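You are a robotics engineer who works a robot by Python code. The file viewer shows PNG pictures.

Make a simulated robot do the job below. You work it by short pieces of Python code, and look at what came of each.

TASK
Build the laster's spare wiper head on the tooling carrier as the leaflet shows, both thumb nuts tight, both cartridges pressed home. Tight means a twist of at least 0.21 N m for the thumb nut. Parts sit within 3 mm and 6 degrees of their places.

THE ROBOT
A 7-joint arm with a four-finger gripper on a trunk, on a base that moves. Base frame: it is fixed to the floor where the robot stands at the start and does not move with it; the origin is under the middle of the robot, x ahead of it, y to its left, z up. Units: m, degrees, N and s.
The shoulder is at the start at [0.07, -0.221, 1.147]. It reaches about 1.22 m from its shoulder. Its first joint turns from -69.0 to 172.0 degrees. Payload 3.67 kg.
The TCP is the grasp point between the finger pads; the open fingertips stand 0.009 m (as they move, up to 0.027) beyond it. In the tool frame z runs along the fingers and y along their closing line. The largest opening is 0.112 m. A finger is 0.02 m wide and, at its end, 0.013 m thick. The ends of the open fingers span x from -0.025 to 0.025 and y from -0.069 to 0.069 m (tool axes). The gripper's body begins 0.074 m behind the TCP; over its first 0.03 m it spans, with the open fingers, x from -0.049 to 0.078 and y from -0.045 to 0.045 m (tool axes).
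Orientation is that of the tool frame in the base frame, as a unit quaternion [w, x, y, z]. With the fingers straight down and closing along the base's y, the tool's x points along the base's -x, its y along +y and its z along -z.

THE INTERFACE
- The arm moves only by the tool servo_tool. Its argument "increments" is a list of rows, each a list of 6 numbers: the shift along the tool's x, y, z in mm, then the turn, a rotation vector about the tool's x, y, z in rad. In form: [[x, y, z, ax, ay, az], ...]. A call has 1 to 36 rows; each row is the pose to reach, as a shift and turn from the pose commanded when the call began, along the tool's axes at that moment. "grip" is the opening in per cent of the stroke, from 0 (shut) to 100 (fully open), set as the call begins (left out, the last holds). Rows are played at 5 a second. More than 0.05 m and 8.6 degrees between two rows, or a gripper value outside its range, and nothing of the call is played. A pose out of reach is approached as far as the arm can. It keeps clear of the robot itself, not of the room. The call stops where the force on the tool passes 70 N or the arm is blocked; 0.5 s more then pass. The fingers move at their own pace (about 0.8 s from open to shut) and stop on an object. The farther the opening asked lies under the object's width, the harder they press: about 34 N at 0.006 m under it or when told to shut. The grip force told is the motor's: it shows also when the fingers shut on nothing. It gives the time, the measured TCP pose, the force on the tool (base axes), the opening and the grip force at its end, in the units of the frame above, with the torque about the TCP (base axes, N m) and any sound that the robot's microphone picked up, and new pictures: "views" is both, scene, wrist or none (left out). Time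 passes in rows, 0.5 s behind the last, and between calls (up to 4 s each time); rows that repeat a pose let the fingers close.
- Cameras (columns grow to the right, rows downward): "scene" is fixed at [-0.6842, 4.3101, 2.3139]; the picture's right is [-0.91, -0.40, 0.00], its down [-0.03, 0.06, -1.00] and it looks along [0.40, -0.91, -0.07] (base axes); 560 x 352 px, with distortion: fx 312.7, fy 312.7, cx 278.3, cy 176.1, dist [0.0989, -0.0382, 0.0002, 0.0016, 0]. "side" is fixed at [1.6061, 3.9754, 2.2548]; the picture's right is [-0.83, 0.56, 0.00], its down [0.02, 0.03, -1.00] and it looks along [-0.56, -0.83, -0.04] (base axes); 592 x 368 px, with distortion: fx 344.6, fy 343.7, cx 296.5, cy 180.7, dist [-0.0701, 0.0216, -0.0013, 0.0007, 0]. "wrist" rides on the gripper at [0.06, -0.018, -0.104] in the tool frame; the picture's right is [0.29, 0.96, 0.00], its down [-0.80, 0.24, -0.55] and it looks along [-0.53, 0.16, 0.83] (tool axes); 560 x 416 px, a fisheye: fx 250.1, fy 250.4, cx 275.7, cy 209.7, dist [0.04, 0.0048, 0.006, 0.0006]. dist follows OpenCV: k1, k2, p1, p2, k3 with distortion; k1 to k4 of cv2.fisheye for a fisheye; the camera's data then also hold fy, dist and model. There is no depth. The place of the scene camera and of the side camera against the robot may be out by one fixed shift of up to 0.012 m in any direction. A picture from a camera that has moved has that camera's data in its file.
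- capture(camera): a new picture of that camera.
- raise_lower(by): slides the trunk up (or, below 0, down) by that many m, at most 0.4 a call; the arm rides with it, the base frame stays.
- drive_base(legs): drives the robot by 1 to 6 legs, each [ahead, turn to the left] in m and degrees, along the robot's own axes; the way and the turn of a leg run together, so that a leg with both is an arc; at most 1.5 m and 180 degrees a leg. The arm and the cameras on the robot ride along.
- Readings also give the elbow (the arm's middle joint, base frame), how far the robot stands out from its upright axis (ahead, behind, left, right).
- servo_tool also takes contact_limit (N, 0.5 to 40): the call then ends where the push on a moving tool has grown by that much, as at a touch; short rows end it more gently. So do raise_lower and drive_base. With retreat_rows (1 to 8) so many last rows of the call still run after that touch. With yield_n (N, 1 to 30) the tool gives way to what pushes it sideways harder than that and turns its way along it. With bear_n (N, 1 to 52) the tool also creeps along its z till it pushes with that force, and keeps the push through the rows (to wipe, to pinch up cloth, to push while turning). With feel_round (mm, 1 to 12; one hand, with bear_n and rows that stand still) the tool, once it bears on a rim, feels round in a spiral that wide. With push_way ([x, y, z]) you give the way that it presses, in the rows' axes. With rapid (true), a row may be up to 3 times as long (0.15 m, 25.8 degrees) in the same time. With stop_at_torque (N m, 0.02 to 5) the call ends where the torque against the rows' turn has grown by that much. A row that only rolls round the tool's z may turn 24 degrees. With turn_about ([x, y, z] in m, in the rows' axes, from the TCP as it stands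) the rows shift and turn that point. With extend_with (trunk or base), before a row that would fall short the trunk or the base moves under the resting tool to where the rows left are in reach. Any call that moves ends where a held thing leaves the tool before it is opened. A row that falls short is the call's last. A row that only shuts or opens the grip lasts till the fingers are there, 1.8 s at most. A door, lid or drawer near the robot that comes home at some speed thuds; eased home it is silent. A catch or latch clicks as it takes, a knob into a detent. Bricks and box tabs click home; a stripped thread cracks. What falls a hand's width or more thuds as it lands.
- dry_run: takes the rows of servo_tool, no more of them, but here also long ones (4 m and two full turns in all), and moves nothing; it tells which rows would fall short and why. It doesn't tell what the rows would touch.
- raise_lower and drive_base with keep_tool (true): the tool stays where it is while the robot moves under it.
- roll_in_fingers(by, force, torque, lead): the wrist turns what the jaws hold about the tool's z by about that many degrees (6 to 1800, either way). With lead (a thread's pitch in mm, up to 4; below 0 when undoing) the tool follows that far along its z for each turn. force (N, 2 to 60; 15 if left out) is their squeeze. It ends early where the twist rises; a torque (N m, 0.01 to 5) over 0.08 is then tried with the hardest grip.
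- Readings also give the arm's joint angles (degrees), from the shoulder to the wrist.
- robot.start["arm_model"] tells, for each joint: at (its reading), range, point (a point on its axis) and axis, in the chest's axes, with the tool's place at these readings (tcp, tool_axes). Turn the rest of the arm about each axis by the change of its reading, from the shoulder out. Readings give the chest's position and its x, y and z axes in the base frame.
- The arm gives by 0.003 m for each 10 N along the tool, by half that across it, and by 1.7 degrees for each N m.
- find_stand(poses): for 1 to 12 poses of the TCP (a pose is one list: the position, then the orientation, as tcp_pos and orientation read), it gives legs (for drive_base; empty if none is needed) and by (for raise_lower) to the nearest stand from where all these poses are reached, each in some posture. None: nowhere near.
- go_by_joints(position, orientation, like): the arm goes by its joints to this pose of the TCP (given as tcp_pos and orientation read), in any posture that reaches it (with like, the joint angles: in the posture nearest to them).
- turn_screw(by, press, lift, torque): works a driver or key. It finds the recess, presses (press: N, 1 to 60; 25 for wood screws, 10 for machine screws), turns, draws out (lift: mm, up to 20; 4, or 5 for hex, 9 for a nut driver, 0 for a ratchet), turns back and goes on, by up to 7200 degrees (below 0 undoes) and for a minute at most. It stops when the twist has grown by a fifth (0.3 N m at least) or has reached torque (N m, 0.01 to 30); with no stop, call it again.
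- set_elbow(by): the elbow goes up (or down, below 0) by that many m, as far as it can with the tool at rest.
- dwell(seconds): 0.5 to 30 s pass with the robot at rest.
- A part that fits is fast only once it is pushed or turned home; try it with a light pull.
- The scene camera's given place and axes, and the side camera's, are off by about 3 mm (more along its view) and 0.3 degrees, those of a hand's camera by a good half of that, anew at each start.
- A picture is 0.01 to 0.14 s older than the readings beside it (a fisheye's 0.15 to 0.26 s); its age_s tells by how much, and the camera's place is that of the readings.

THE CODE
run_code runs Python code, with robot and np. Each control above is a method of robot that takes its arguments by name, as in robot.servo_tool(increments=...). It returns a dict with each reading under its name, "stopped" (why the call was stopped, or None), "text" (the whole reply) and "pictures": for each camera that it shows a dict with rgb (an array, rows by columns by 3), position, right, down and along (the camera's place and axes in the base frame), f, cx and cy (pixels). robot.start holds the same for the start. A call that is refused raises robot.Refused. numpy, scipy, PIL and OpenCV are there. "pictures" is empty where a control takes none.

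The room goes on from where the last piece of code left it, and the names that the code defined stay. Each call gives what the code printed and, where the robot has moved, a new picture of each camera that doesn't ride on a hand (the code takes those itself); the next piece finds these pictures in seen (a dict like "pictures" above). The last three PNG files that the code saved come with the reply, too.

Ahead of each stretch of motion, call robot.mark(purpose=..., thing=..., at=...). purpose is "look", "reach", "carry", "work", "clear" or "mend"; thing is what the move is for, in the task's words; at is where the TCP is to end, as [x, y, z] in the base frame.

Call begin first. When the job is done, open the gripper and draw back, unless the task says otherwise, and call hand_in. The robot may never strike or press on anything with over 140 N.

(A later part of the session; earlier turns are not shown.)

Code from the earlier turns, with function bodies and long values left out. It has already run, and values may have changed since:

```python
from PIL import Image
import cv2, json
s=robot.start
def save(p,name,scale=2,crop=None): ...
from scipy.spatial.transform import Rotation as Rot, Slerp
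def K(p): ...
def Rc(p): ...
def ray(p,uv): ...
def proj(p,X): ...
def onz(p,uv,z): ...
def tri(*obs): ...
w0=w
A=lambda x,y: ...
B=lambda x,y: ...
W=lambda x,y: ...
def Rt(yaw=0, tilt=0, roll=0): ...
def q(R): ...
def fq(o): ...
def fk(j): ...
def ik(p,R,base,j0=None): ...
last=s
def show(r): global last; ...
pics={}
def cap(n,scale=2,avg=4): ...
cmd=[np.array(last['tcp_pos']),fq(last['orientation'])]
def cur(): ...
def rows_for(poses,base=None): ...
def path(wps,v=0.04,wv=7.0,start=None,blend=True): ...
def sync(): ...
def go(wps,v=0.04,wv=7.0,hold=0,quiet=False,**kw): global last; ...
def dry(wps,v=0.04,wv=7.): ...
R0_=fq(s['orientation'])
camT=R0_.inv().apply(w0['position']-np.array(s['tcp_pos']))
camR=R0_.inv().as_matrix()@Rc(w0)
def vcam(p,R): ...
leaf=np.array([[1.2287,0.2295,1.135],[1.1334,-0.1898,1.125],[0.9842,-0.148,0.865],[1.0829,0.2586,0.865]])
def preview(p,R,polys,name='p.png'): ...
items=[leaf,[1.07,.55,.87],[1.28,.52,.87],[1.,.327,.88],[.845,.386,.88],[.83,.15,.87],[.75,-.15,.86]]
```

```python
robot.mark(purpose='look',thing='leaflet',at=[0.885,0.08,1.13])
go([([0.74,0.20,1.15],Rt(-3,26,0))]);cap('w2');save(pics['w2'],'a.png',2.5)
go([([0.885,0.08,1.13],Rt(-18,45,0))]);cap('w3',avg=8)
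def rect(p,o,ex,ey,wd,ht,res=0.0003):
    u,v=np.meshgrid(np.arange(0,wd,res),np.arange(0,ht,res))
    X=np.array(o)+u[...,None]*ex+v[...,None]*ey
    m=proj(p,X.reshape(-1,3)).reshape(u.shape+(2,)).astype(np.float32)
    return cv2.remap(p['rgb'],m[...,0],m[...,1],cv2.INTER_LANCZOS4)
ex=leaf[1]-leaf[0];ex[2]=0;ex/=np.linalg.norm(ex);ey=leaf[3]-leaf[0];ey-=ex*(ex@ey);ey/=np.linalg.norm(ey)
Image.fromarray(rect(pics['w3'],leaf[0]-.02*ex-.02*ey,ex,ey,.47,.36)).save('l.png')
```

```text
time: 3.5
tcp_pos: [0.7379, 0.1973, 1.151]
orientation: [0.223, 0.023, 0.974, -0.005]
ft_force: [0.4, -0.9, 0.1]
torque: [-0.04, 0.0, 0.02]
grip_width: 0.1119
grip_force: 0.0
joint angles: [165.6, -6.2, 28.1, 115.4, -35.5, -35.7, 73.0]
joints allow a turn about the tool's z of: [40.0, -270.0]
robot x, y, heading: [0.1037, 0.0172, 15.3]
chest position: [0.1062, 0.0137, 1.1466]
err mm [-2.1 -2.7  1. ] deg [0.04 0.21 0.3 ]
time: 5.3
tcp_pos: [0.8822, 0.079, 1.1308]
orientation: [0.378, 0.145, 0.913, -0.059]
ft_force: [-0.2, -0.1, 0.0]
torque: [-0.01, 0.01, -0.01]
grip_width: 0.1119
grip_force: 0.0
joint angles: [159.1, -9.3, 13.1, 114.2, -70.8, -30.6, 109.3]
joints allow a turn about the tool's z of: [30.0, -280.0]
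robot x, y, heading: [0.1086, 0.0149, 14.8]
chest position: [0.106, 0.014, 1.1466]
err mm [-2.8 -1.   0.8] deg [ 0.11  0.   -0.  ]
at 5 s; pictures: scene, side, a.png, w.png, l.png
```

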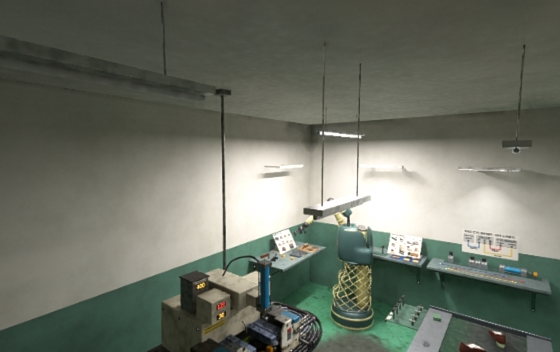

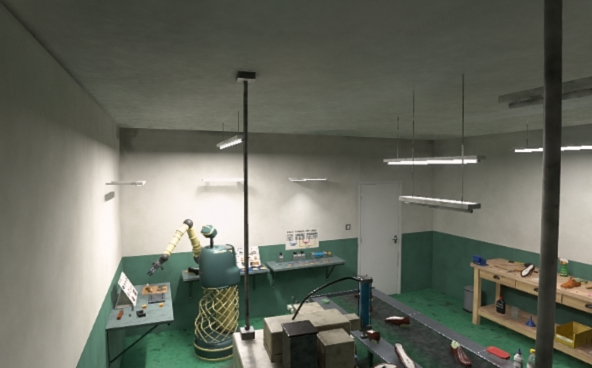

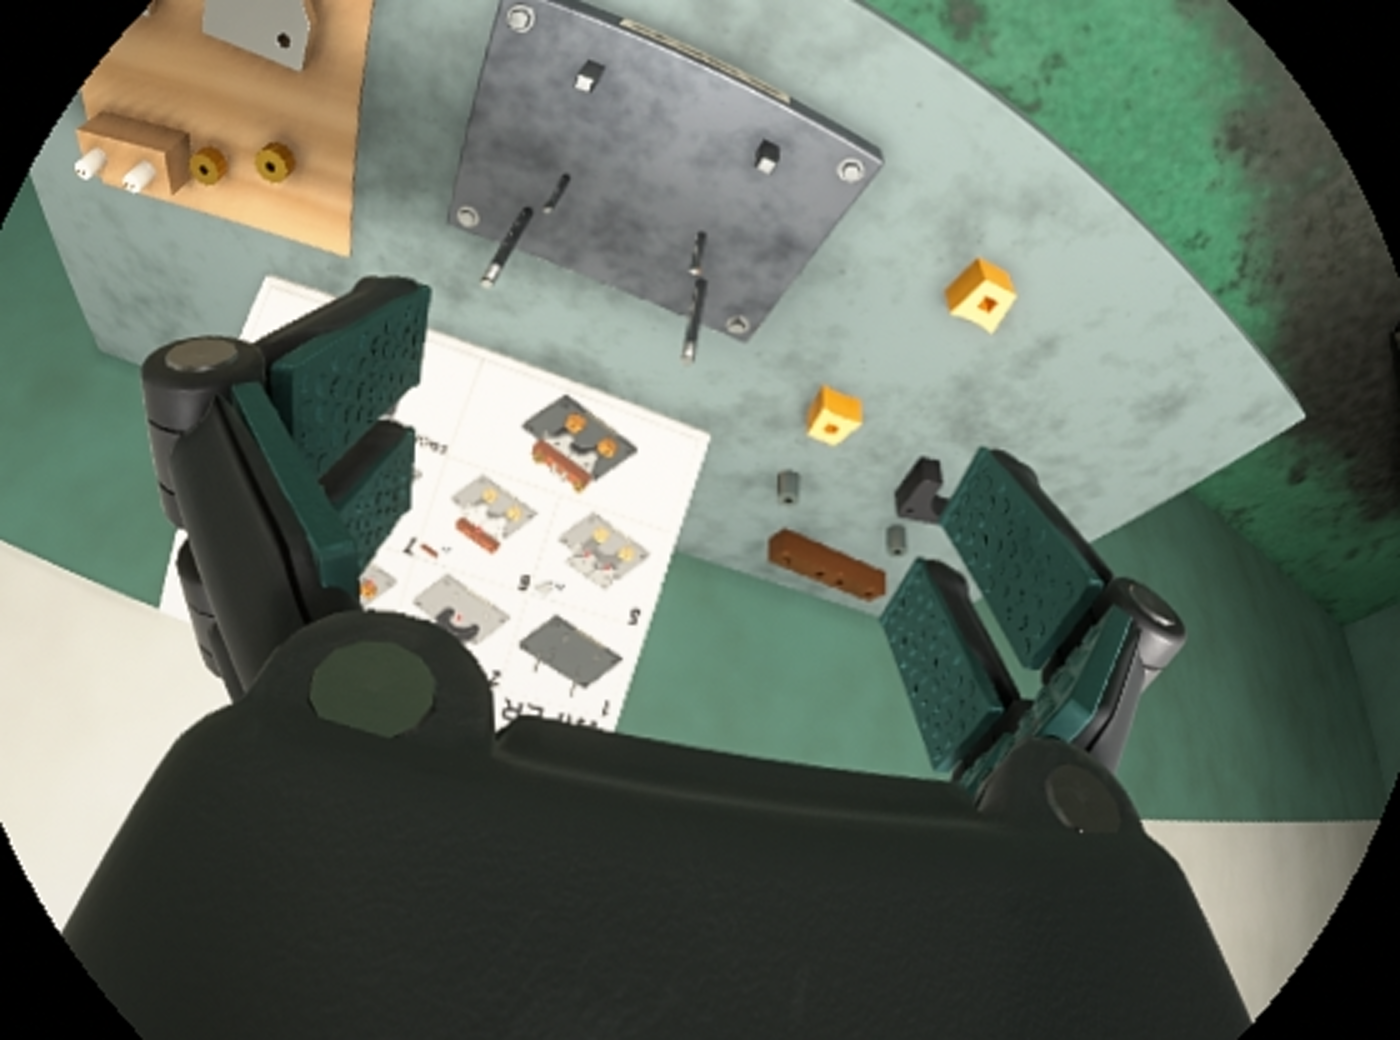

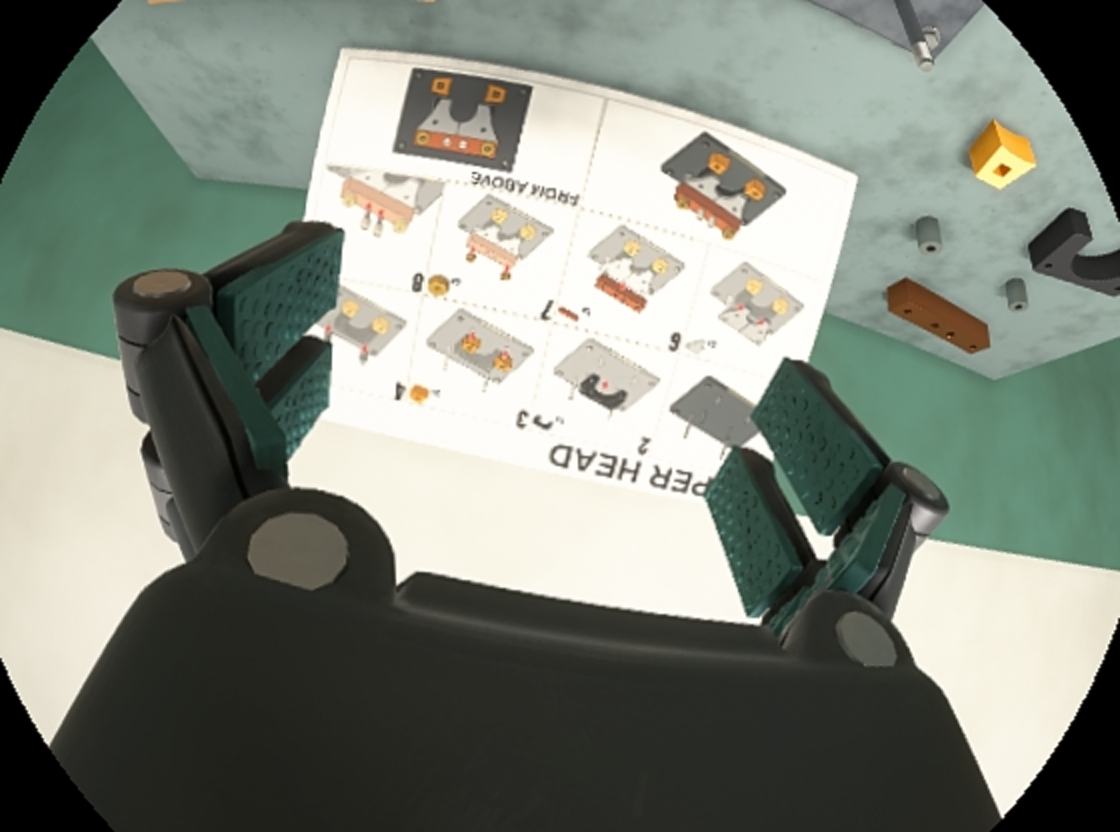

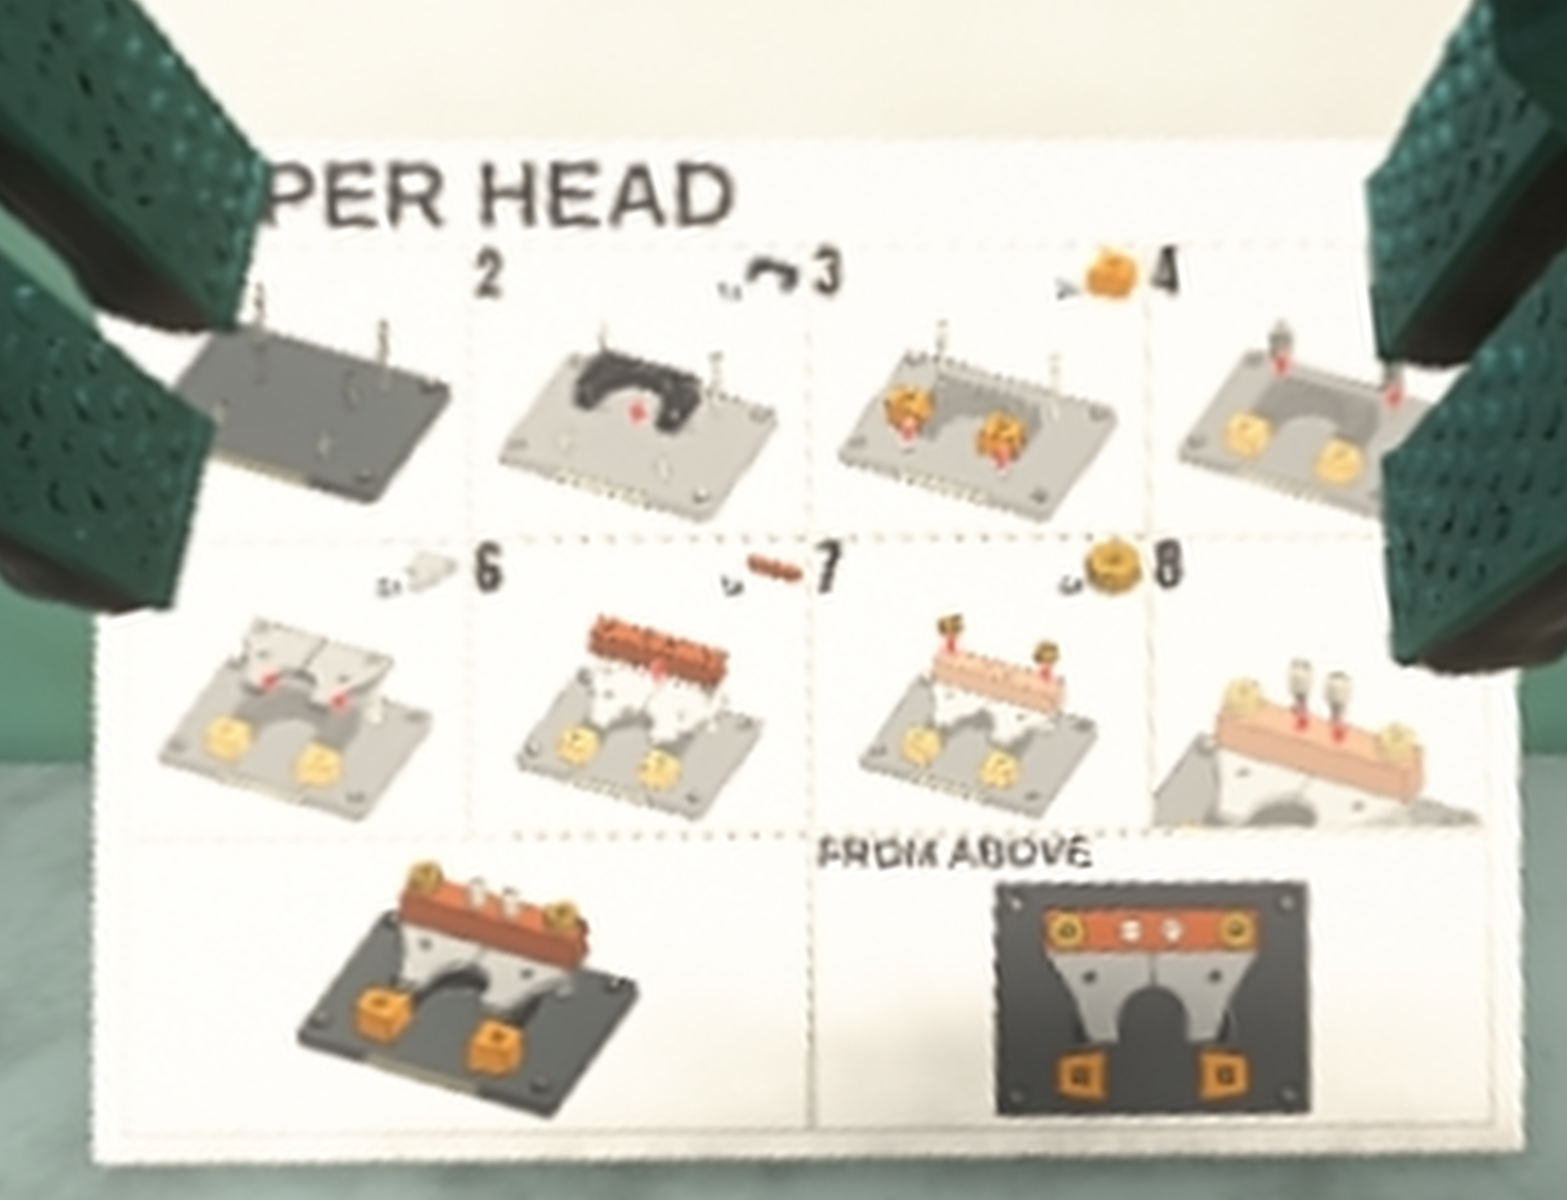

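```python
sync()
Image.fromarray(rect(pics['w3'],leaf[0]+.265*ex+.235*ey,ex,ey,.12,.09,0.0001)).save('l.png')
def zoom(n,x0,y0,x1,y1,sc=8,name='z.png',marks=None,polys=None,gamma=1.0,grid=10):
    p=pics[n] if isinstance(n,str) else n
    im=p['rgb'][y0:y1,x0:x1]
    if gamma!=1: im=(255*(im/255.)**gamma).astype(np.uint8)
    im=cv2.resize(im,None,fx=sc,fy=sc,interpolation=cv2.INTER_CUBIC)
    f=lambda uv:((np.array(uv)-[x0,y0]+.5)*sc-.5)
    for x in range(-(-x0//grid)*grid,x1,grid):
        X=int(f([x,0])[0]);cv2.line(im,(X,0),(X,8),(255,0,0),1);cv2.putText(im,str(x),(X-14,22),0,.42,(255,0,0),1)
        for y in range(-(-y0//grid)*grid,y1,grid): cv2.circle(im,(X,int(f([0,y])[1])),1,(255,60,60),-1)
    for y in range(-(-y0//grid)*grid,y1,grid):
        Y=int(f([0,y])[1]);cv2.line(im,(0,Y),(8,Y),(255,0,0),1);cv2.putText(im,str(y),(10,Y+4),0,.42,(255,0,0),1)
    for X in (marks if marks is not None else []):
        u=f(proj(p,X));cv2.drawMarker(im,tuple(int(round(a)) for a in u),(0,255,255),cv2.MARKER_CROSS,11,1)
    for po in (polys or []):
        cv2.polylines(im,[(f(proj(p,po))*16).round().astype(np.int32)],False,(255,0,255),1,cv2.LINE_AA,4)
    if name: Image.fromarray(im).save(name)
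    return im
pics['w0']=w0
zoom('w3',430,0,560,195,7,'a.png');zoom('w2',295,95,420,250,8,'b.png');
```

```text
at 5 s; pictures: l.png, a.png, b.png
```

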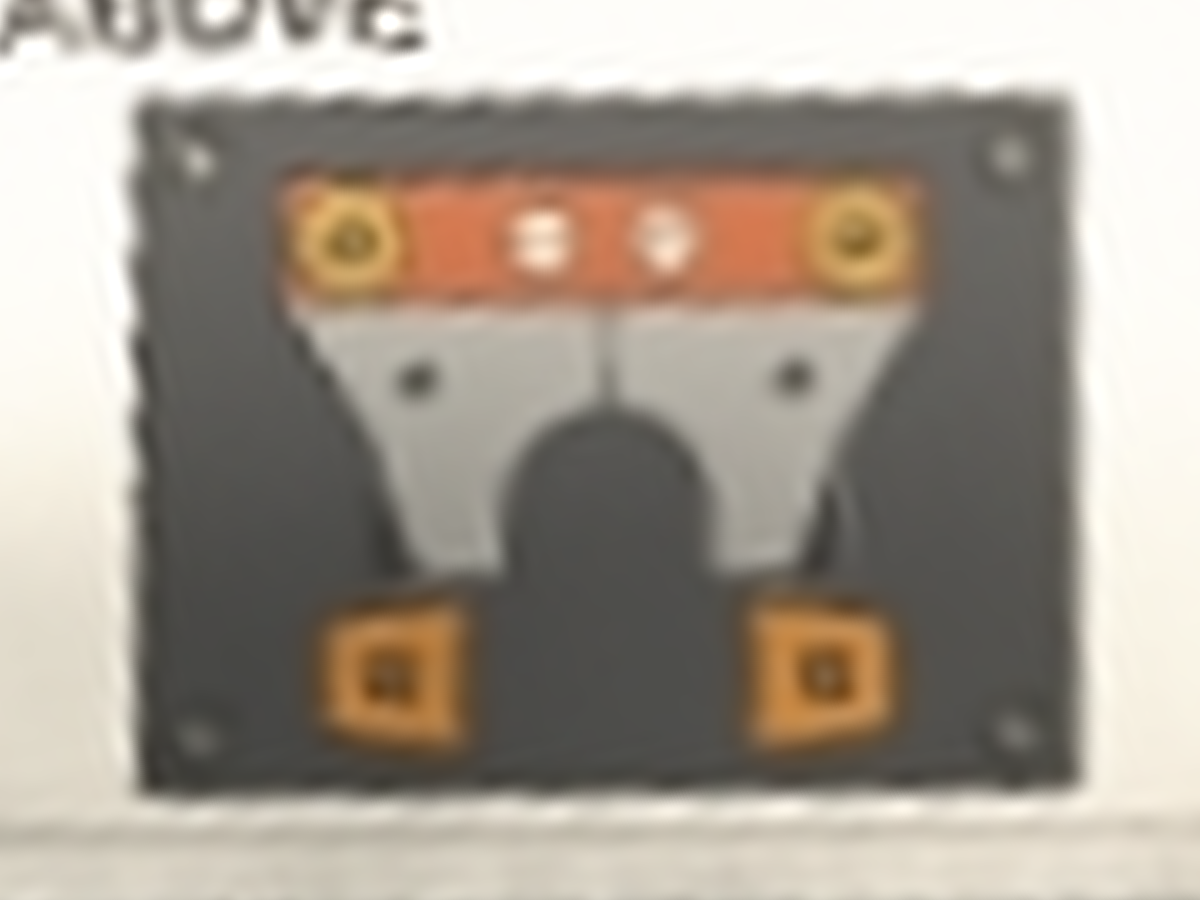

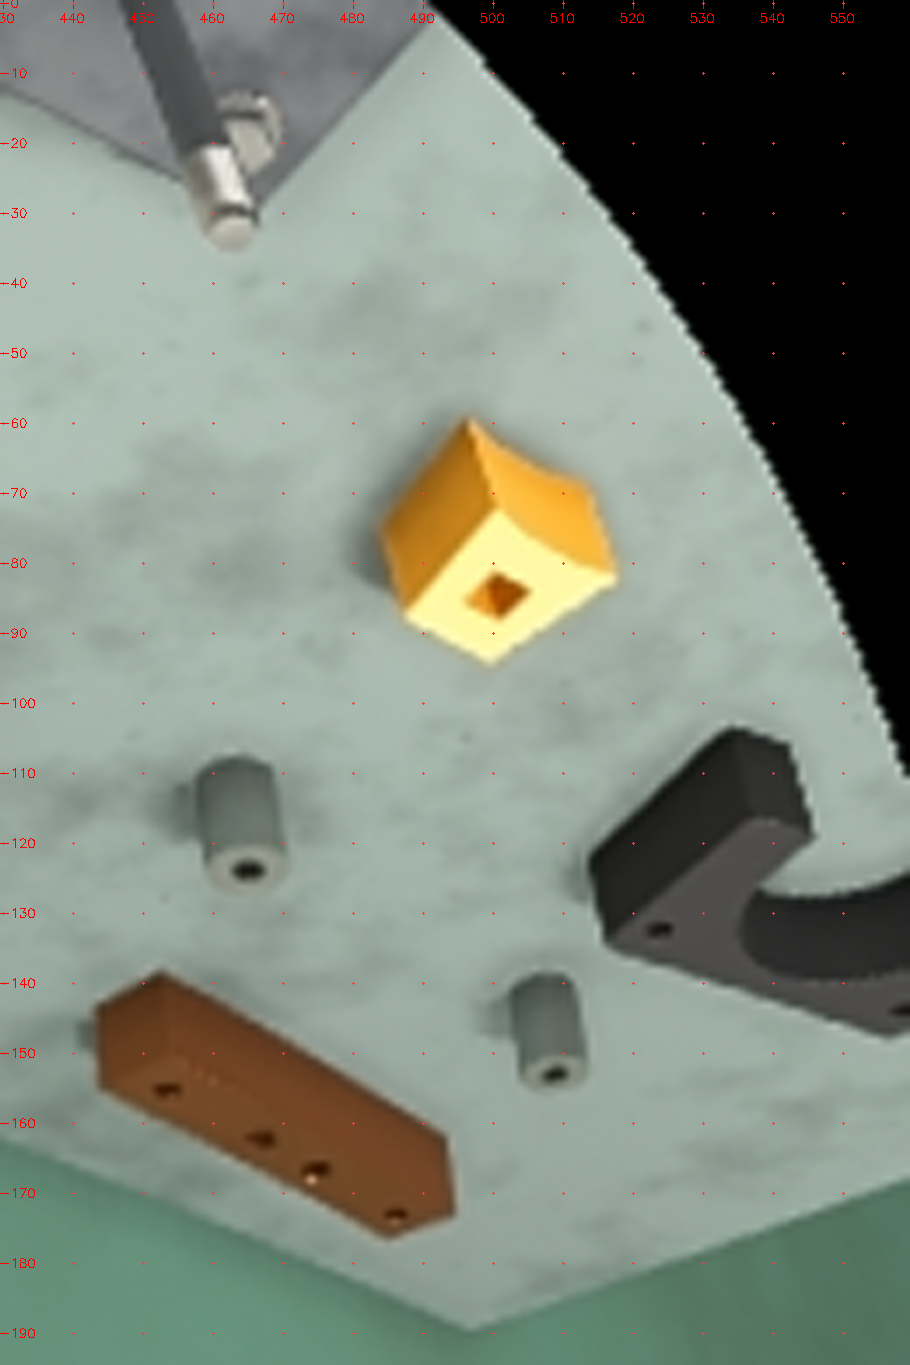

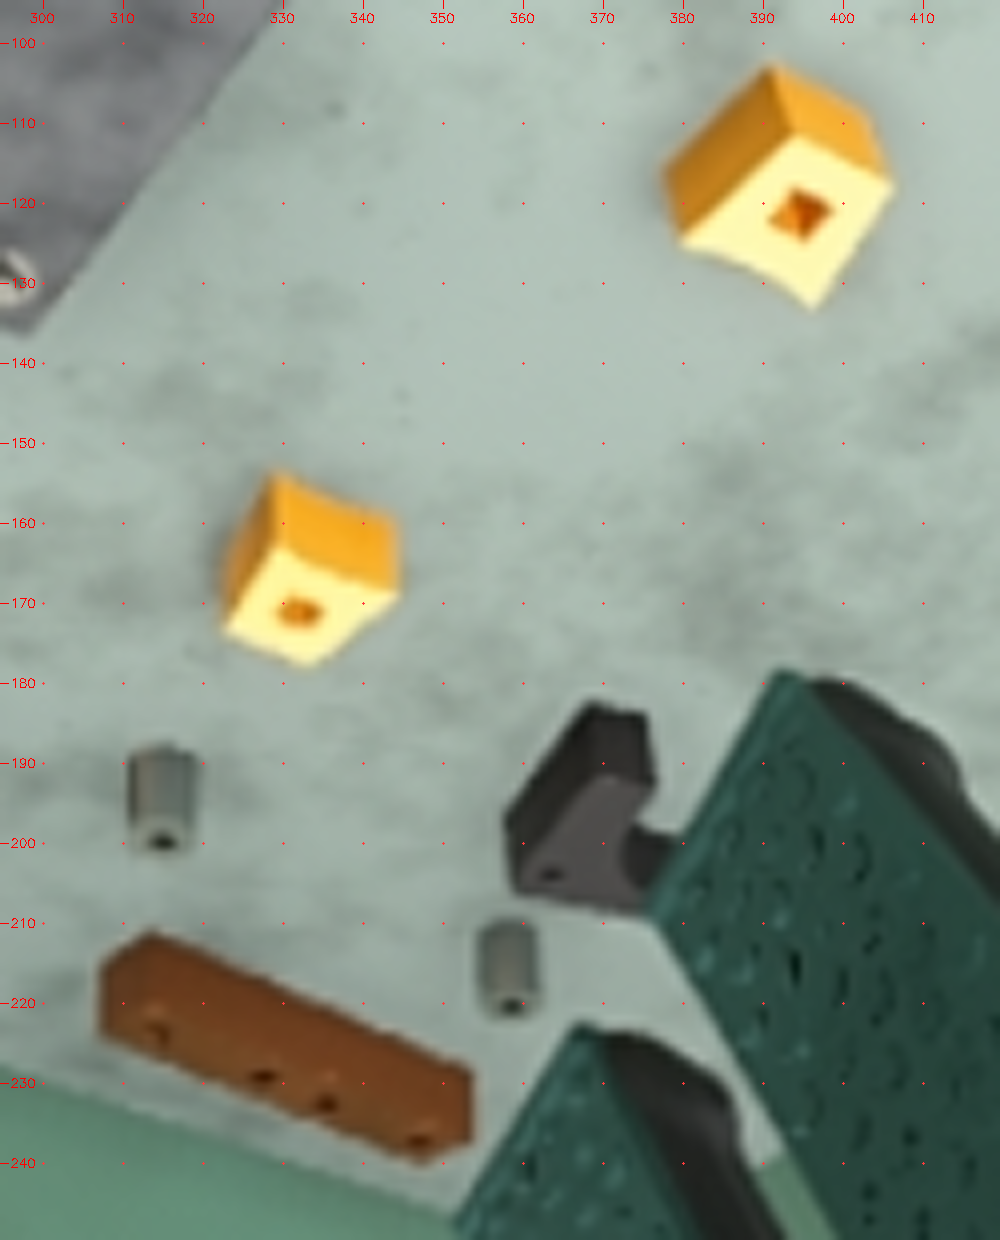

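```python
zoom('w2',170,0,360,150,8,'a.png');zoom('w0',145,185,315,300,8,'b.png');zoom('w2',20,0,160,120,8,'c.png');
P_=pics
def T(**k): return tri(*[(pics[n],np.array(v)) for n,v in k.items()])
print('padB',T(w2=(332.2,171.2),w3=(500.6,84.7)))
print('padA',T(w2=(394.8,121.4),w0=(296.8,268),w1=(209,237.2)))
print('sp1',T(w2=(315,199.8),w3=(465,123.8)))
print('sp2',T(w2=(358.7,220.4),w3=(508.9,153)))
print('bandh',T(w2=(363.4,203.9),w3=(523.8,132.3)))
print('barh1',T(w2=(314.3,223.3),w3=(453.4,155.4)))
print('barh4',T(w2=(347,237.3),w3=(486.1,173.4)))
print('padB base',T(w2=(329.2,153.5),w3=(496.6,59.3)))
print('tablecorner',T(w2=(521.5,166),w1=(343,280)), onz(pics['w3'],(497,189.5),0.85))
```

```text
padB (array([0.9883, 0.3332, 0.8867]), [[-0.1, -0.9], [0.2, 1.2]])
padA (array([0.843 , 0.3902, 0.872 ]), [[0.1, -0.1], [-0.1, -0.0], [0.1, 0.1]])
sp1 (array([1.0941, 0.3351, 0.8879]), [[-0.1, -1.1], [0.1, 1.4]])
sp2 (array([1.1376, 0.4735, 0.8873]), [[0.0, -0.8], [-0.1, 1.1]])
bandh (array([1.0644, 0.4461, 0.888 ]), [[-0.0, -0.7], [-0.0, 1.0]])
barh1 (array([1.1984, 0.3717, 0.8897]), [[0.0, -0.7], [-0.0, 0.9]])
barh4 (array([1.2373, 0.4894, 0.889 ]), [[0.1, -0.7], [-0.1, 0.9]])
padB base (array([0.967 , 0.3181, 0.8627]), [[-0.2, -0.8], [0.2, 1.1]])
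tablecorner (array([0.8181, 0.7711, 0.843 ]), [[0.0, 0.6], [0.0, -0.5]]) [1.3732 0.6443 0.85  ]
at 5 s; pictures: a.png, b.png, c.png
```

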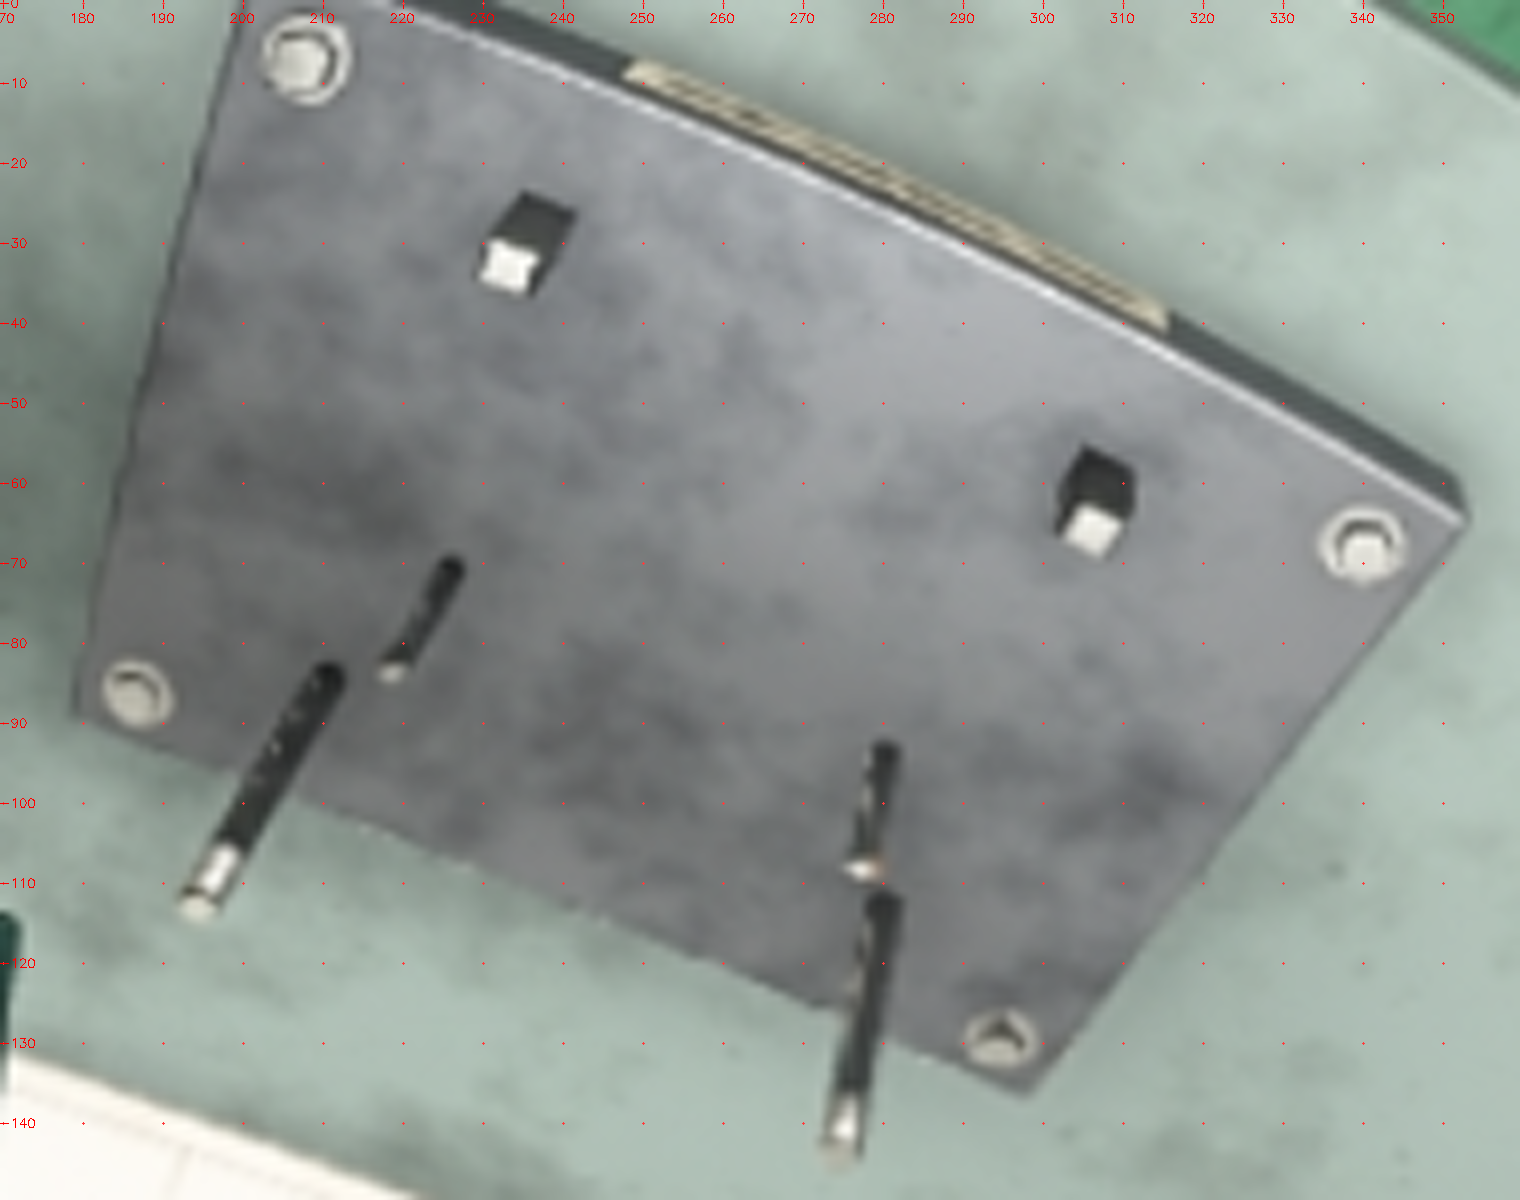

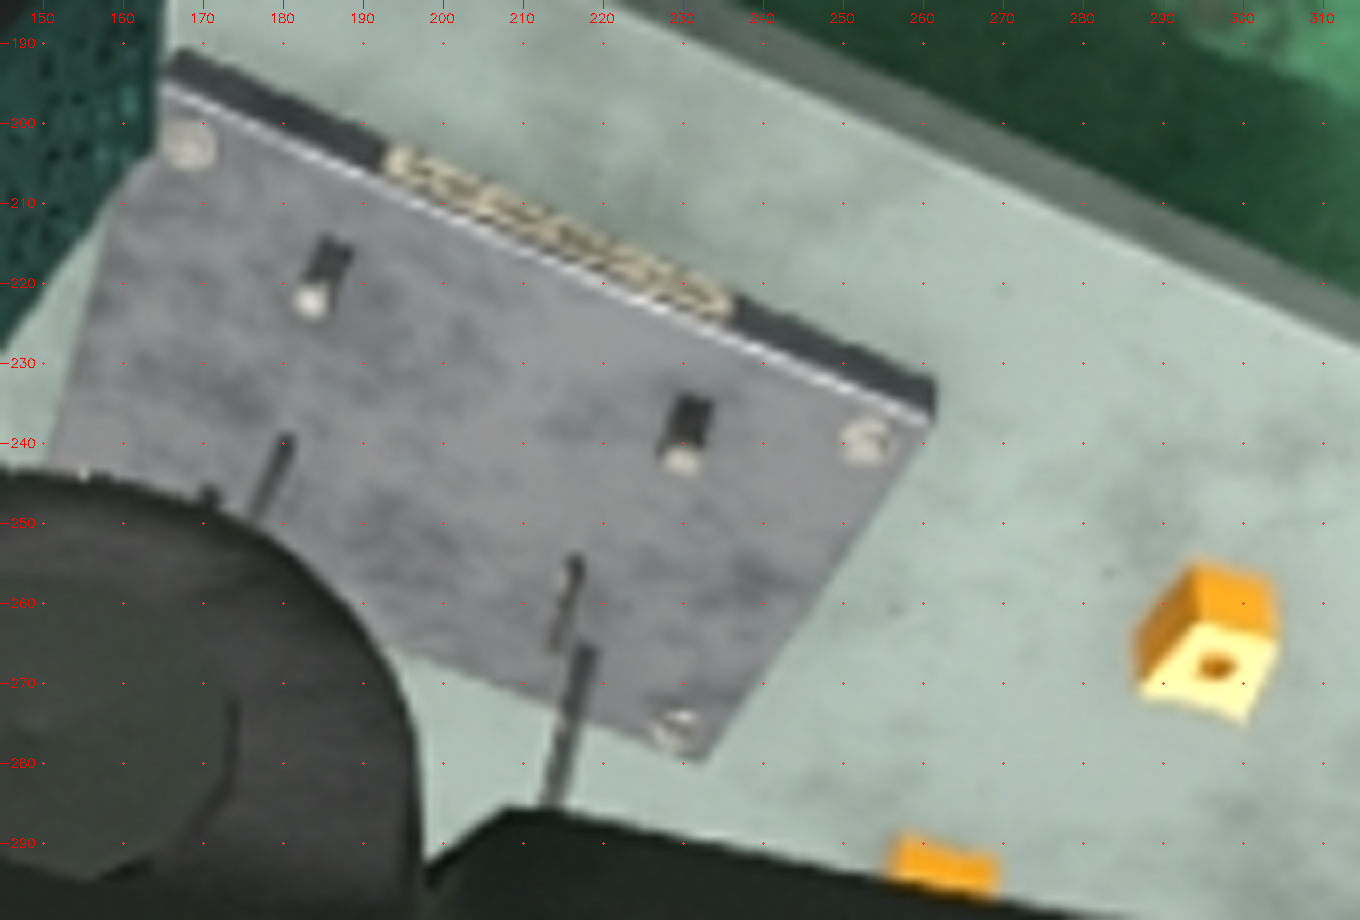

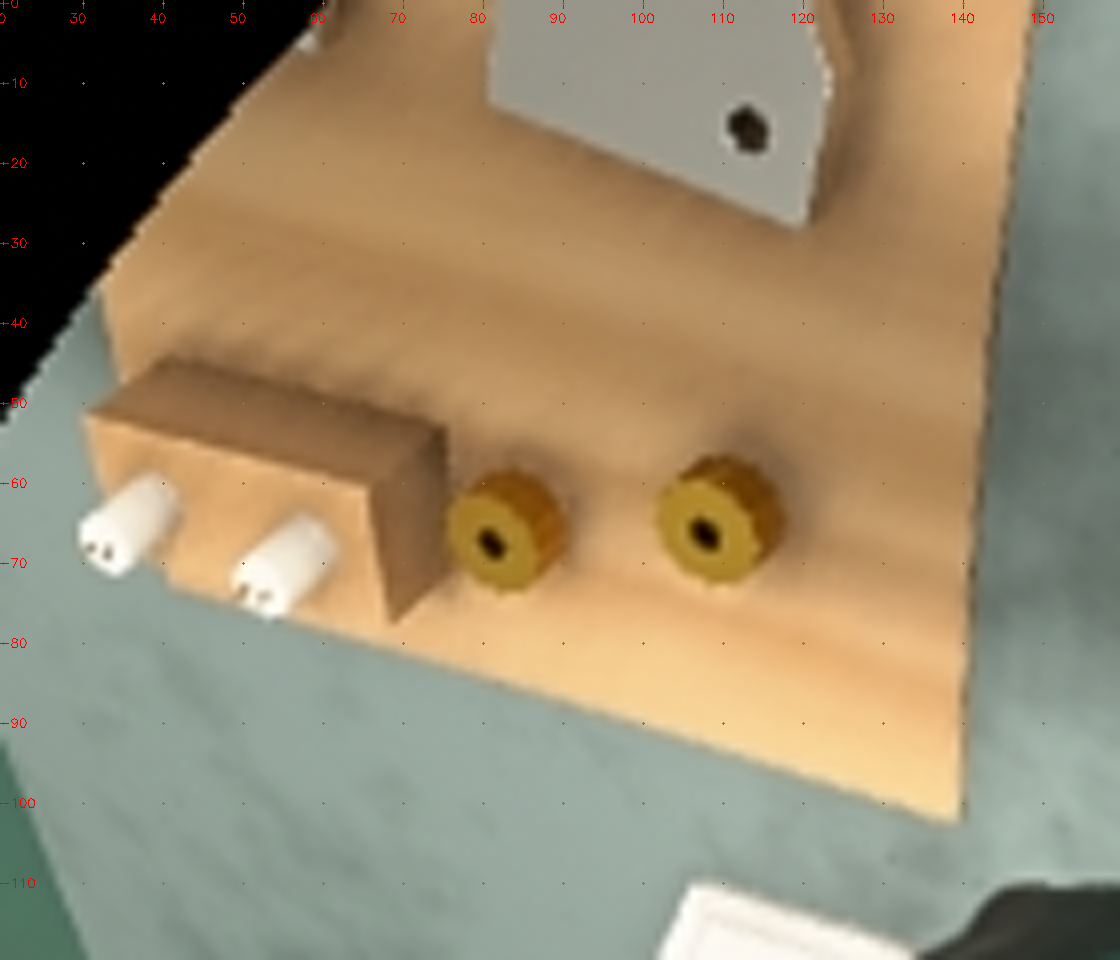

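```python
cap('w3b',avg=8)
for n in('w3','w3b'): print({a:b for a,b in pics[n].items() if a in('position','right','down','along','age_s')})
g=lambda n:cv2.cvtColor(pics[n]['rgb'],cv2.COLOR_RGB2GRAY)
pt=np.array([[500.6,84.7],[465,123.8],[231,60],[360,95],[300,235]],np.float32)
print(cv2.calcOpticalFlowPyrLK(g('w3'),g('w3b'),pt,None,winSize=(15,15))[0]-pt)
print(robot.capture(camera='wrist')['text'],robot.capture(camera='wrist')['taken'])
for n in ['w1','w2','w3']:
    p=pics[n];R=fq(p['ori']);print(R.inv().apply(p['position']-p['tcp']),np.degrees(Rot.from_matrix(R.inv().as_matrix()@Rc(p)@camR.T).as_rotvec()))
import os;os.remove('w.png')
```

```text
{'position': array([0.7675, 0.0951, 1.1627]), 'right': array([ 0.1024,  0.9742, -0.2011]), 'down': array([0.238 , 0.1722, 0.9559]), 'along': array([ 0.9659, -0.1457, -0.2142]), 'age_s': 0.17}
{'position': array([0.7675, 0.0951, 1.1627]), 'right': array([ 0.1024,  0.9742, -0.2011]), 'down': array([0.238 , 0.1722, 0.9559]), 'along': array([ 0.9659, -0.1457, -0.2142]), 'age_s': 0.17}
[[ 0.0075 -0.0148]
 [ 0.022   0.0638]
 [-0.023   0.0946]
 [-0.0265  0.0327]
 [-0.0079  0.0316]]
taken 
[ 0.0602 -0.0196 -0.1038] [-0.0772 -0.2942  0.0305]
[ 0.0602 -0.0178 -0.1029] [ 0.0646 -0.3709 -0.0923]
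[ 0.0581 -0.0201 -0.1032] [-0.0822 -0.1012  0.0566]
at 5 s; pictures: none, as the robot has not moved
```

```python
print('machine corner',onz(w0,(486,217),0),onz(pics['w1'],(497,206),0),onz(pics['w1'],(458,237),0))
print('postR',T(w2=(233.2,33),w0=(183.5,222.2)),'postL',T(w2=(306.2,66),w0=(229.8,242)))
print('pinL',T(w2=(277.5,108.2),w0=(214.3,266)),'studL',T(w2=(274.7,143.3),w3=(463,32.5)))
print('boltRL',T(w2=(294.5,130.5),w3=(465,20),w0=(228.8,276.5)))
print('wiperLhole',T(w2=(113,15.8),w1=(41,117.2)))
print('nut',T(w2=(107.7,66.3),w1=(29.5,147.3)))
PP=[([1.24,.45,.87],70),([1.07,.5,.87],-35),([1.07,.5,.87],55),([1.155,.48,.87],0),([.843,.39,.87],77),([.775,.11,.93],-12.5),([.88,.15,.98],77.5),([.7,-.09,.95],77.5),([.68,-.2,.86],77.5),([.85,-.22,.9],-12.5)]
print(robot.find_stand(poses=[p+q(Rt(y)) for p,y in PP]))
for S,h,cz in [((.35,.25),5,1.147),((.35,.25),25,1.147),((.35,.25),25,1.3),((.36,.2),40,1.3)]:
    b=np.array(S)-Rot.from_euler('z',h,degrees=True).apply([.07,-.221,0])[:2];print(S,h,cz,b)
    for p,y in PP: print('  ',p,y,*ik(p,Rt(y),(*b,h,cz),j0=[130,15,0,100,0,-40,0]))
```

```text
machine corner [0.8293 2.095  0.    ] [0.2368 2.2649 0.    ] [0.6443 2.1781 0.    ]
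postR (array([0.7737, 0.1123, 0.8842]), [[0.2, 0.0], [-0.1, -0.0]]) postL (array([0.7965, 0.2185, 0.8842]), [[0.1, 0.1], [-0.1, -0.0]])
pinL (array([0.8764, 0.1963, 0.8912]), [[-0.1, -0.0], [0.0, 0.0]]) studL (array([0.8896, 0.2033, 0.956 ]), [[-0.1, -0.5], [0.2, 0.8]])
boltRL (array([0.9175, 0.2361, 0.8806]), [[0.8, -1.4], [-0.7, 0.6], [-0.3, 0.7]])
wiperLhole (array([ 0.7805, -0.0966,  0.8484]), [[1.6, 0.5], [-0.9, -0.7]])
nut (array([ 0.8855, -0.1384,  0.8398]), [[1.0, 0.3], [-0.6, -0.5]])
{'stopped': None, 'text': 'legs: [[0.0, 51.3], [0.4802, 0.0], [0.0, -51.3]]\nby: 0.0', 'legs': [[0.0, 51.3], [0.4802, 0.0], [0.0, -51.3]], 'by': 0.0, 'pictures': {}}
(0.35, 0.25) 5 1.147 [0.261  0.4641]
   [1.24, 0.45, 0.87] 70 [105.  13.  47.  57. -54. -67. -34.] 0.0 36
   [1.07, 0.5, 0.87] -35 [118.  13.  39.  89. -53. -53.  90.] 0.0 36
   [1.07, 0.5, 0.87] 55 [115.  17.  46.  89. -61. -58.   4.] 0.0 40
   [1.155, 0.48, 0.87] 0 [113.  12.  40.  75. -50. -58.  45.] 0.0 35
   [0.843, 0.39, 0.87] 77 [125.  33.  41. 127. -80. -52.   5.] 0.0 17
   [0.775, 0.11, 0.93] -12.5 [151.   0. -26. 136.  34. -21. -38.] 0.0 8
   [0.88, 0.15, 0.98] 77.5 [139.  66.  40. 123. -77. -77. -25.] 0.0 21
   [0.7, -0.09, 0.95] 77.5 [ 158.   16.  -48.  130.   16.  -24. -137.] 0.0 12
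   [0.68, -0.2, 0.86] 77.5 [ 156.   33.  -52.  120.    3.  -20. -134.] 0.0 14
   [0.85, -0.22, 0.9] -12.5 [127.  13. -55. 102.  51. -47. -70.] 0.0 36
(0.35, 0.25) 25 1.147 [0.1932 0.4207]
   [1.24, 0.45, 0.87] 70 [112.  25.  23.  57. -35. -61. -41.] 0.0 48
   [1.07, 0.5, 0.87] -35 [127.  20.  13.  89. -34. -44.  78.] 0.0 43
   [1.07, 0.5, 0.87] 55 [124.  28.  24.  89. -49. -50.  -2.] 0.0 46
   [1.155, 0.48, 0.87] 0 [120.  25.  21.  75. -39. -54.  40.] 0.0 48
   [0.843, 0.39, 0.87] 77 [129.  57.  35. 127. -85. -62.   6.] 0.0 17
   [0.775, 0.11, 0.93] -12.5 [141.  -1. -51. 136.  61. -34. -63.] 0.0 8
   [0.88, 0.15, 0.98] 77.5 [ 149.    3.  -41.  123.   33.  -35. -118.] 0.0 21
   [0.7, -0.09, 0.95] 77.5 [ 159.   20.  -69.  130.   28.  -26. -148.] 0.0 11
   [0.68, -0.2, 0.86] 77.5 [ 163.   37.  -75.  120.   22.  -21. -151.] 0.0 7
   [0.85, -0.22, 0.9] -12.5 [118.  24. -74. 102.  68. -59. -79.] 0.0 42
(0.35, 0.25) 25 1.3 [0.1932 0.4207]
   [1.24, 0.45, 0.87] 70 [ 99.  25.  28.  50. -39. -56. -41.] 0.0 48
   [1.07, 0.5, 0.87] -35 [113.  21.  16.  84. -41. -37.  83.] 0.0 44
   [1.07, 0.5, 0.87] 55 [111.  25.  23.  84. -52. -41.  -1.] 0.0 48
   [1.155, 0.48, 0.87] 0 [107.  23.  20.  70. -39. -45.  38.] 0.0 46
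   [0.843, 0.39, 0.87] 77 [123.  34.  13. 122. -90. -29.  16.] 0.0 22
   [0.775, 0.11, 0.93] -12.5 [129.  12. -40. 132.  92. -23. -89.] 0.0 12
   [0.88, 0.15, 0.98] 77.5 [ 141.   21.  -29.  122.   14.  -15. -101.] 0.0 22
   [0.7, -0.09, 0.95] 77.5 [ 160.   41.  -62.  128.    3.   -7. -125.] 0.0 10
   [0.68, -0.2, 0.86] 77.5 [ 162.   55.  -69.  115.    5.   -8. -136.] 0.0 8
   [0.85, -0.22, 0.9] -12.5 [117.  35. -58.  98.  67. -42. -79.] 0.0 46
(0.36, 0.2) 40 1.3 [0.1643 0.3243]
   [1.24, 0.45, 0.87] 70 [101.  31.  12.  50. -22. -53. -44.] 0.0 48
   [1.07, 0.5, 0.87] -35 [116.  26.   6.  83. -29. -34.  78.] 0.0 49
   [1.07, 0.5, 0.87] 55 [115.  31.  13.  83. -42. -38.  -4.] 0.0 54
   [1.155, 0.48, 0.87] 0 [109.  32.  12.  68. -32. -44.  38.] 0.0 55
   [0.843, 0.39, 0.87] 77 [127.  21.  -7. 121. -59.  -8.   1.] 0.0 23
   [0.775, 0.11, 0.93] -12.5 [124.  13. -48. 135. -82.  33.  93.] 0.0 9
   [0.88, 0.15, 0.98] 77.5 [ 143.   24.  -39.  125.   29.  -15. -110.] 0.0 19
   [0.7, -0.09, 0.95] 77.5 [110.  26. -69. 133. -83.  56. -16.] 0.0 11
   [0.68, -0.2, 0.86] 77.5 [103.  43. -63. 121. -79.  54. -23.] 0.0 23
   [0.85, -0.22, 0.9] -12.5 [111.  40. -66. 105.  81. -50. -85.] 0.0 39
at 5 s; pictures: scene, side
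```

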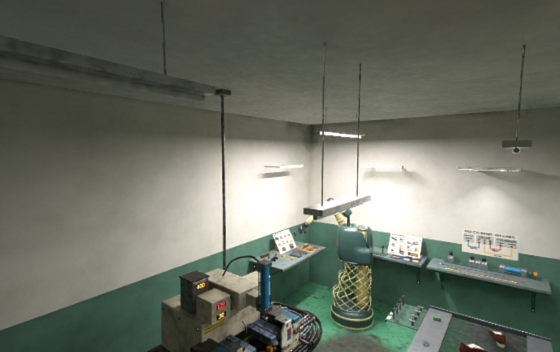

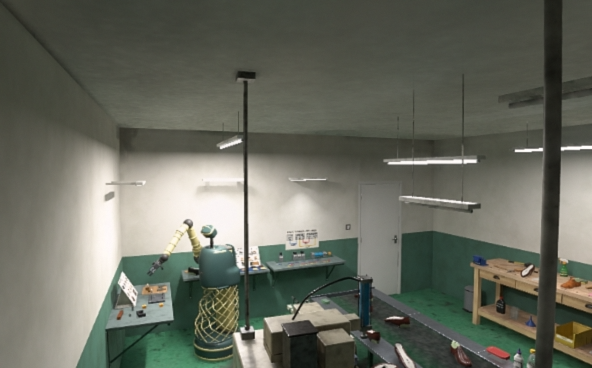

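```python
robot.mark(purpose='reach',thing='toe band (black part, step 2)',at=[1.01,0.48,1.13])
show(robot.drive_base(legs=[[0,60.3],[0.487,0],[0,-65.3]]))
```

```text
time: 14.0
tcp_pos: [1.0074, 0.4764, 1.1315]
orientation: [0.375, 0.193, 0.903, -0.078]
ft_force: [-0.5, 0.5, -1.7]
torque: [0.02, -0.02, -0.02]
grip_width: 0.1119
grip_force: 0.1
joint angles: [159.1, -9.6, 13.0, 114.2, -70.7, -30.4, 109.2]
robot x, y, heading: [0.2278, 0.4993, 8.9]
chest position: [0.2292, 0.4951, 1.1451]
at 14 s; pictures: scene, side
```

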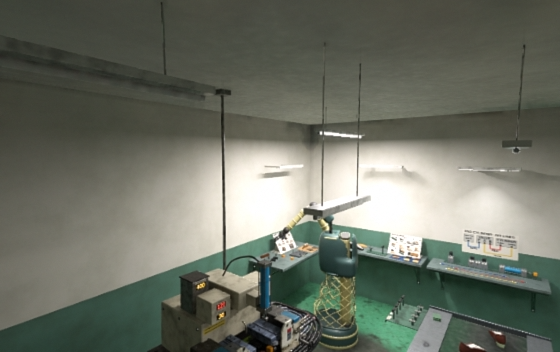

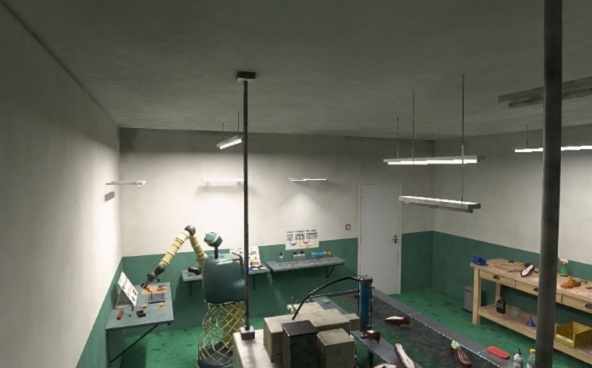

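```python
sync();cap('w4');
for n,uv in dict(bandh=(363.4,203.9),b2=(359,206.3),b3=(376,209),b4=(369,191.6),sp1=(315,199.8),sp2=(358.7,220.4),bar1=(314.3,223.3),bar4=(347,237.3),padB=(332.2,171.2)).items(): print(n,onz(pics['w2'],uv,.872))
for uv in[(523.8,132.3),(558.5,143.8),(516,134.5),(557,147.5),(537,116.5),(546,119)]: print(onz(pics['w3'],uv,.872))
```

```text
bandh [1.088  0.4605 0.872 ]
b2 [1.1021 0.4556 0.872 ]
b3 [1.095  0.5017 0.872 ]
b4 [1.0378 0.4473 0.872 ]
sp1 [1.1204 0.344  0.872 ]
sp2 [1.1648 0.4891 0.872 ]
bar1 [1.2324 0.3831 0.872 ]
bar4 [1.273  0.5073 0.872 ]
padB [1.0062 0.3411 0.872 ]
[1.0791 0.4641 0.872 ]
[1.0725 0.5573 0.872 ]
[1.0923 0.4557 0.872 ]
[1.0839 0.5662 0.872 ]
[1.0306 0.451  0.872 ]
[1.0277 0.4709 0.872 ]
at 14 s; pictures: w.png
```

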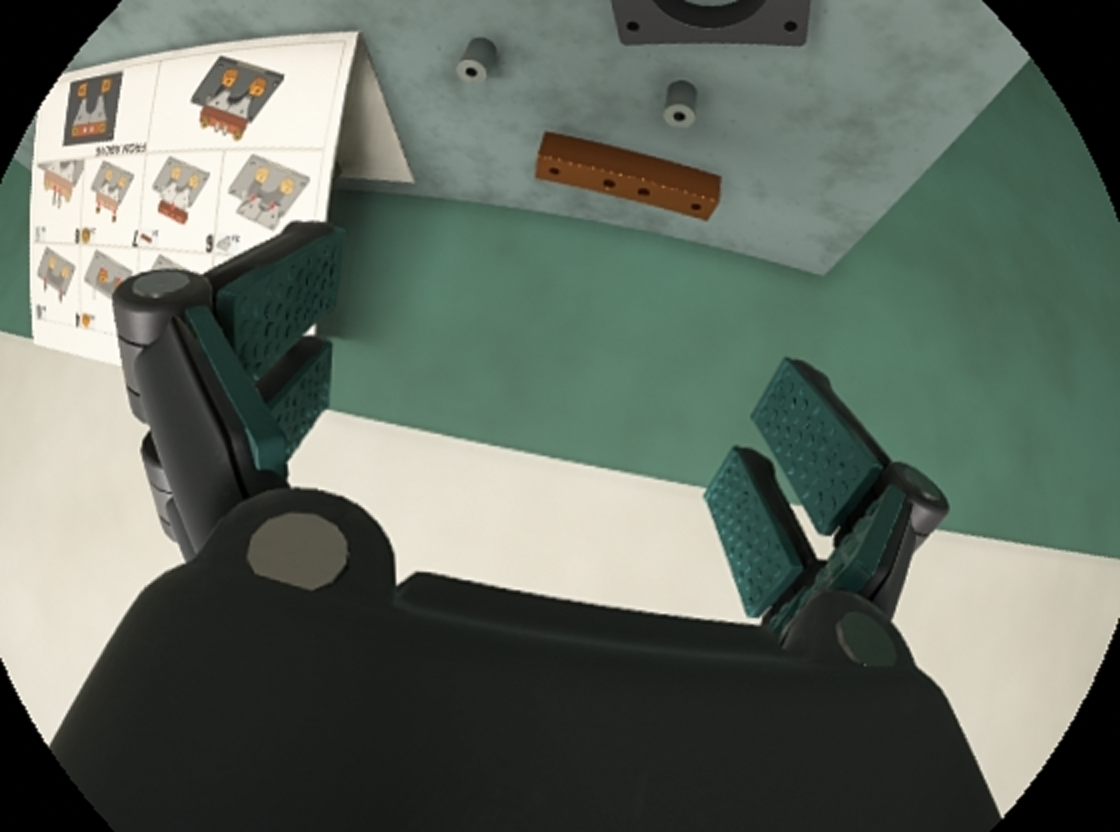

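```python
robot.mark(purpose='reach',thing='toe band (black part, step 2)',at=[1.08,0.51,0.875])
dry([([1.06,0.50,1.01],Rt(45,5)),([1.08,0.51,0.94],Rt(94)),([.87,0.15,0.95],Rt(77.5))])
go([([1.06,0.50,1.01],Rt(45,5))]);
```

```text
every row is in reach
time: 17.0
tcp_pos: [1.0605, 0.4985, 1.0092]
orientation: [0.039, -0.381, 0.924, 0.016]
ft_force: [0.3, -0.3, 0.2]
torque: [-0.01, -0.01, 0.0]
grip_width: 0.1119
grip_force: 0.0
joint angles: [128.6, 24.2, 40.4, 92.4, -52.7, -58.3, 7.5]
joints allow a turn about the tool's z of: [220.0, -190.0]
robot x, y, heading: [0.2278, 0.4993, 8.9]
chest position: [0.2292, 0.4952, 1.1456]
err mm [ 0.5 -1.5 -0.8] deg [-0.13  0.11 -0.18]
at 17 s; pictures: scene, side
```

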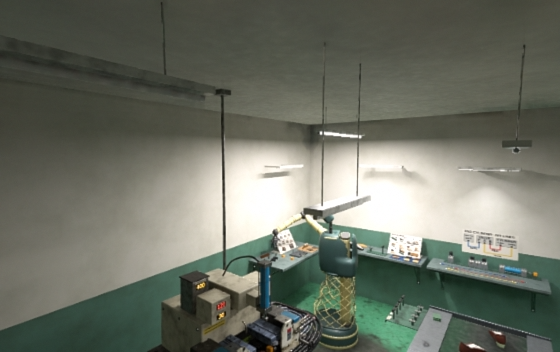

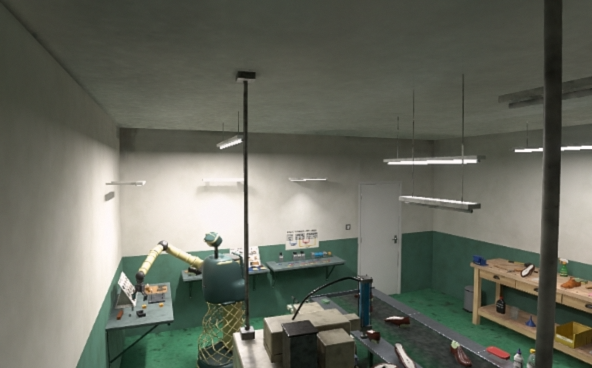

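```python
cap('w5',2.5);
```

```text
at 17 s; pictures: w.png
```

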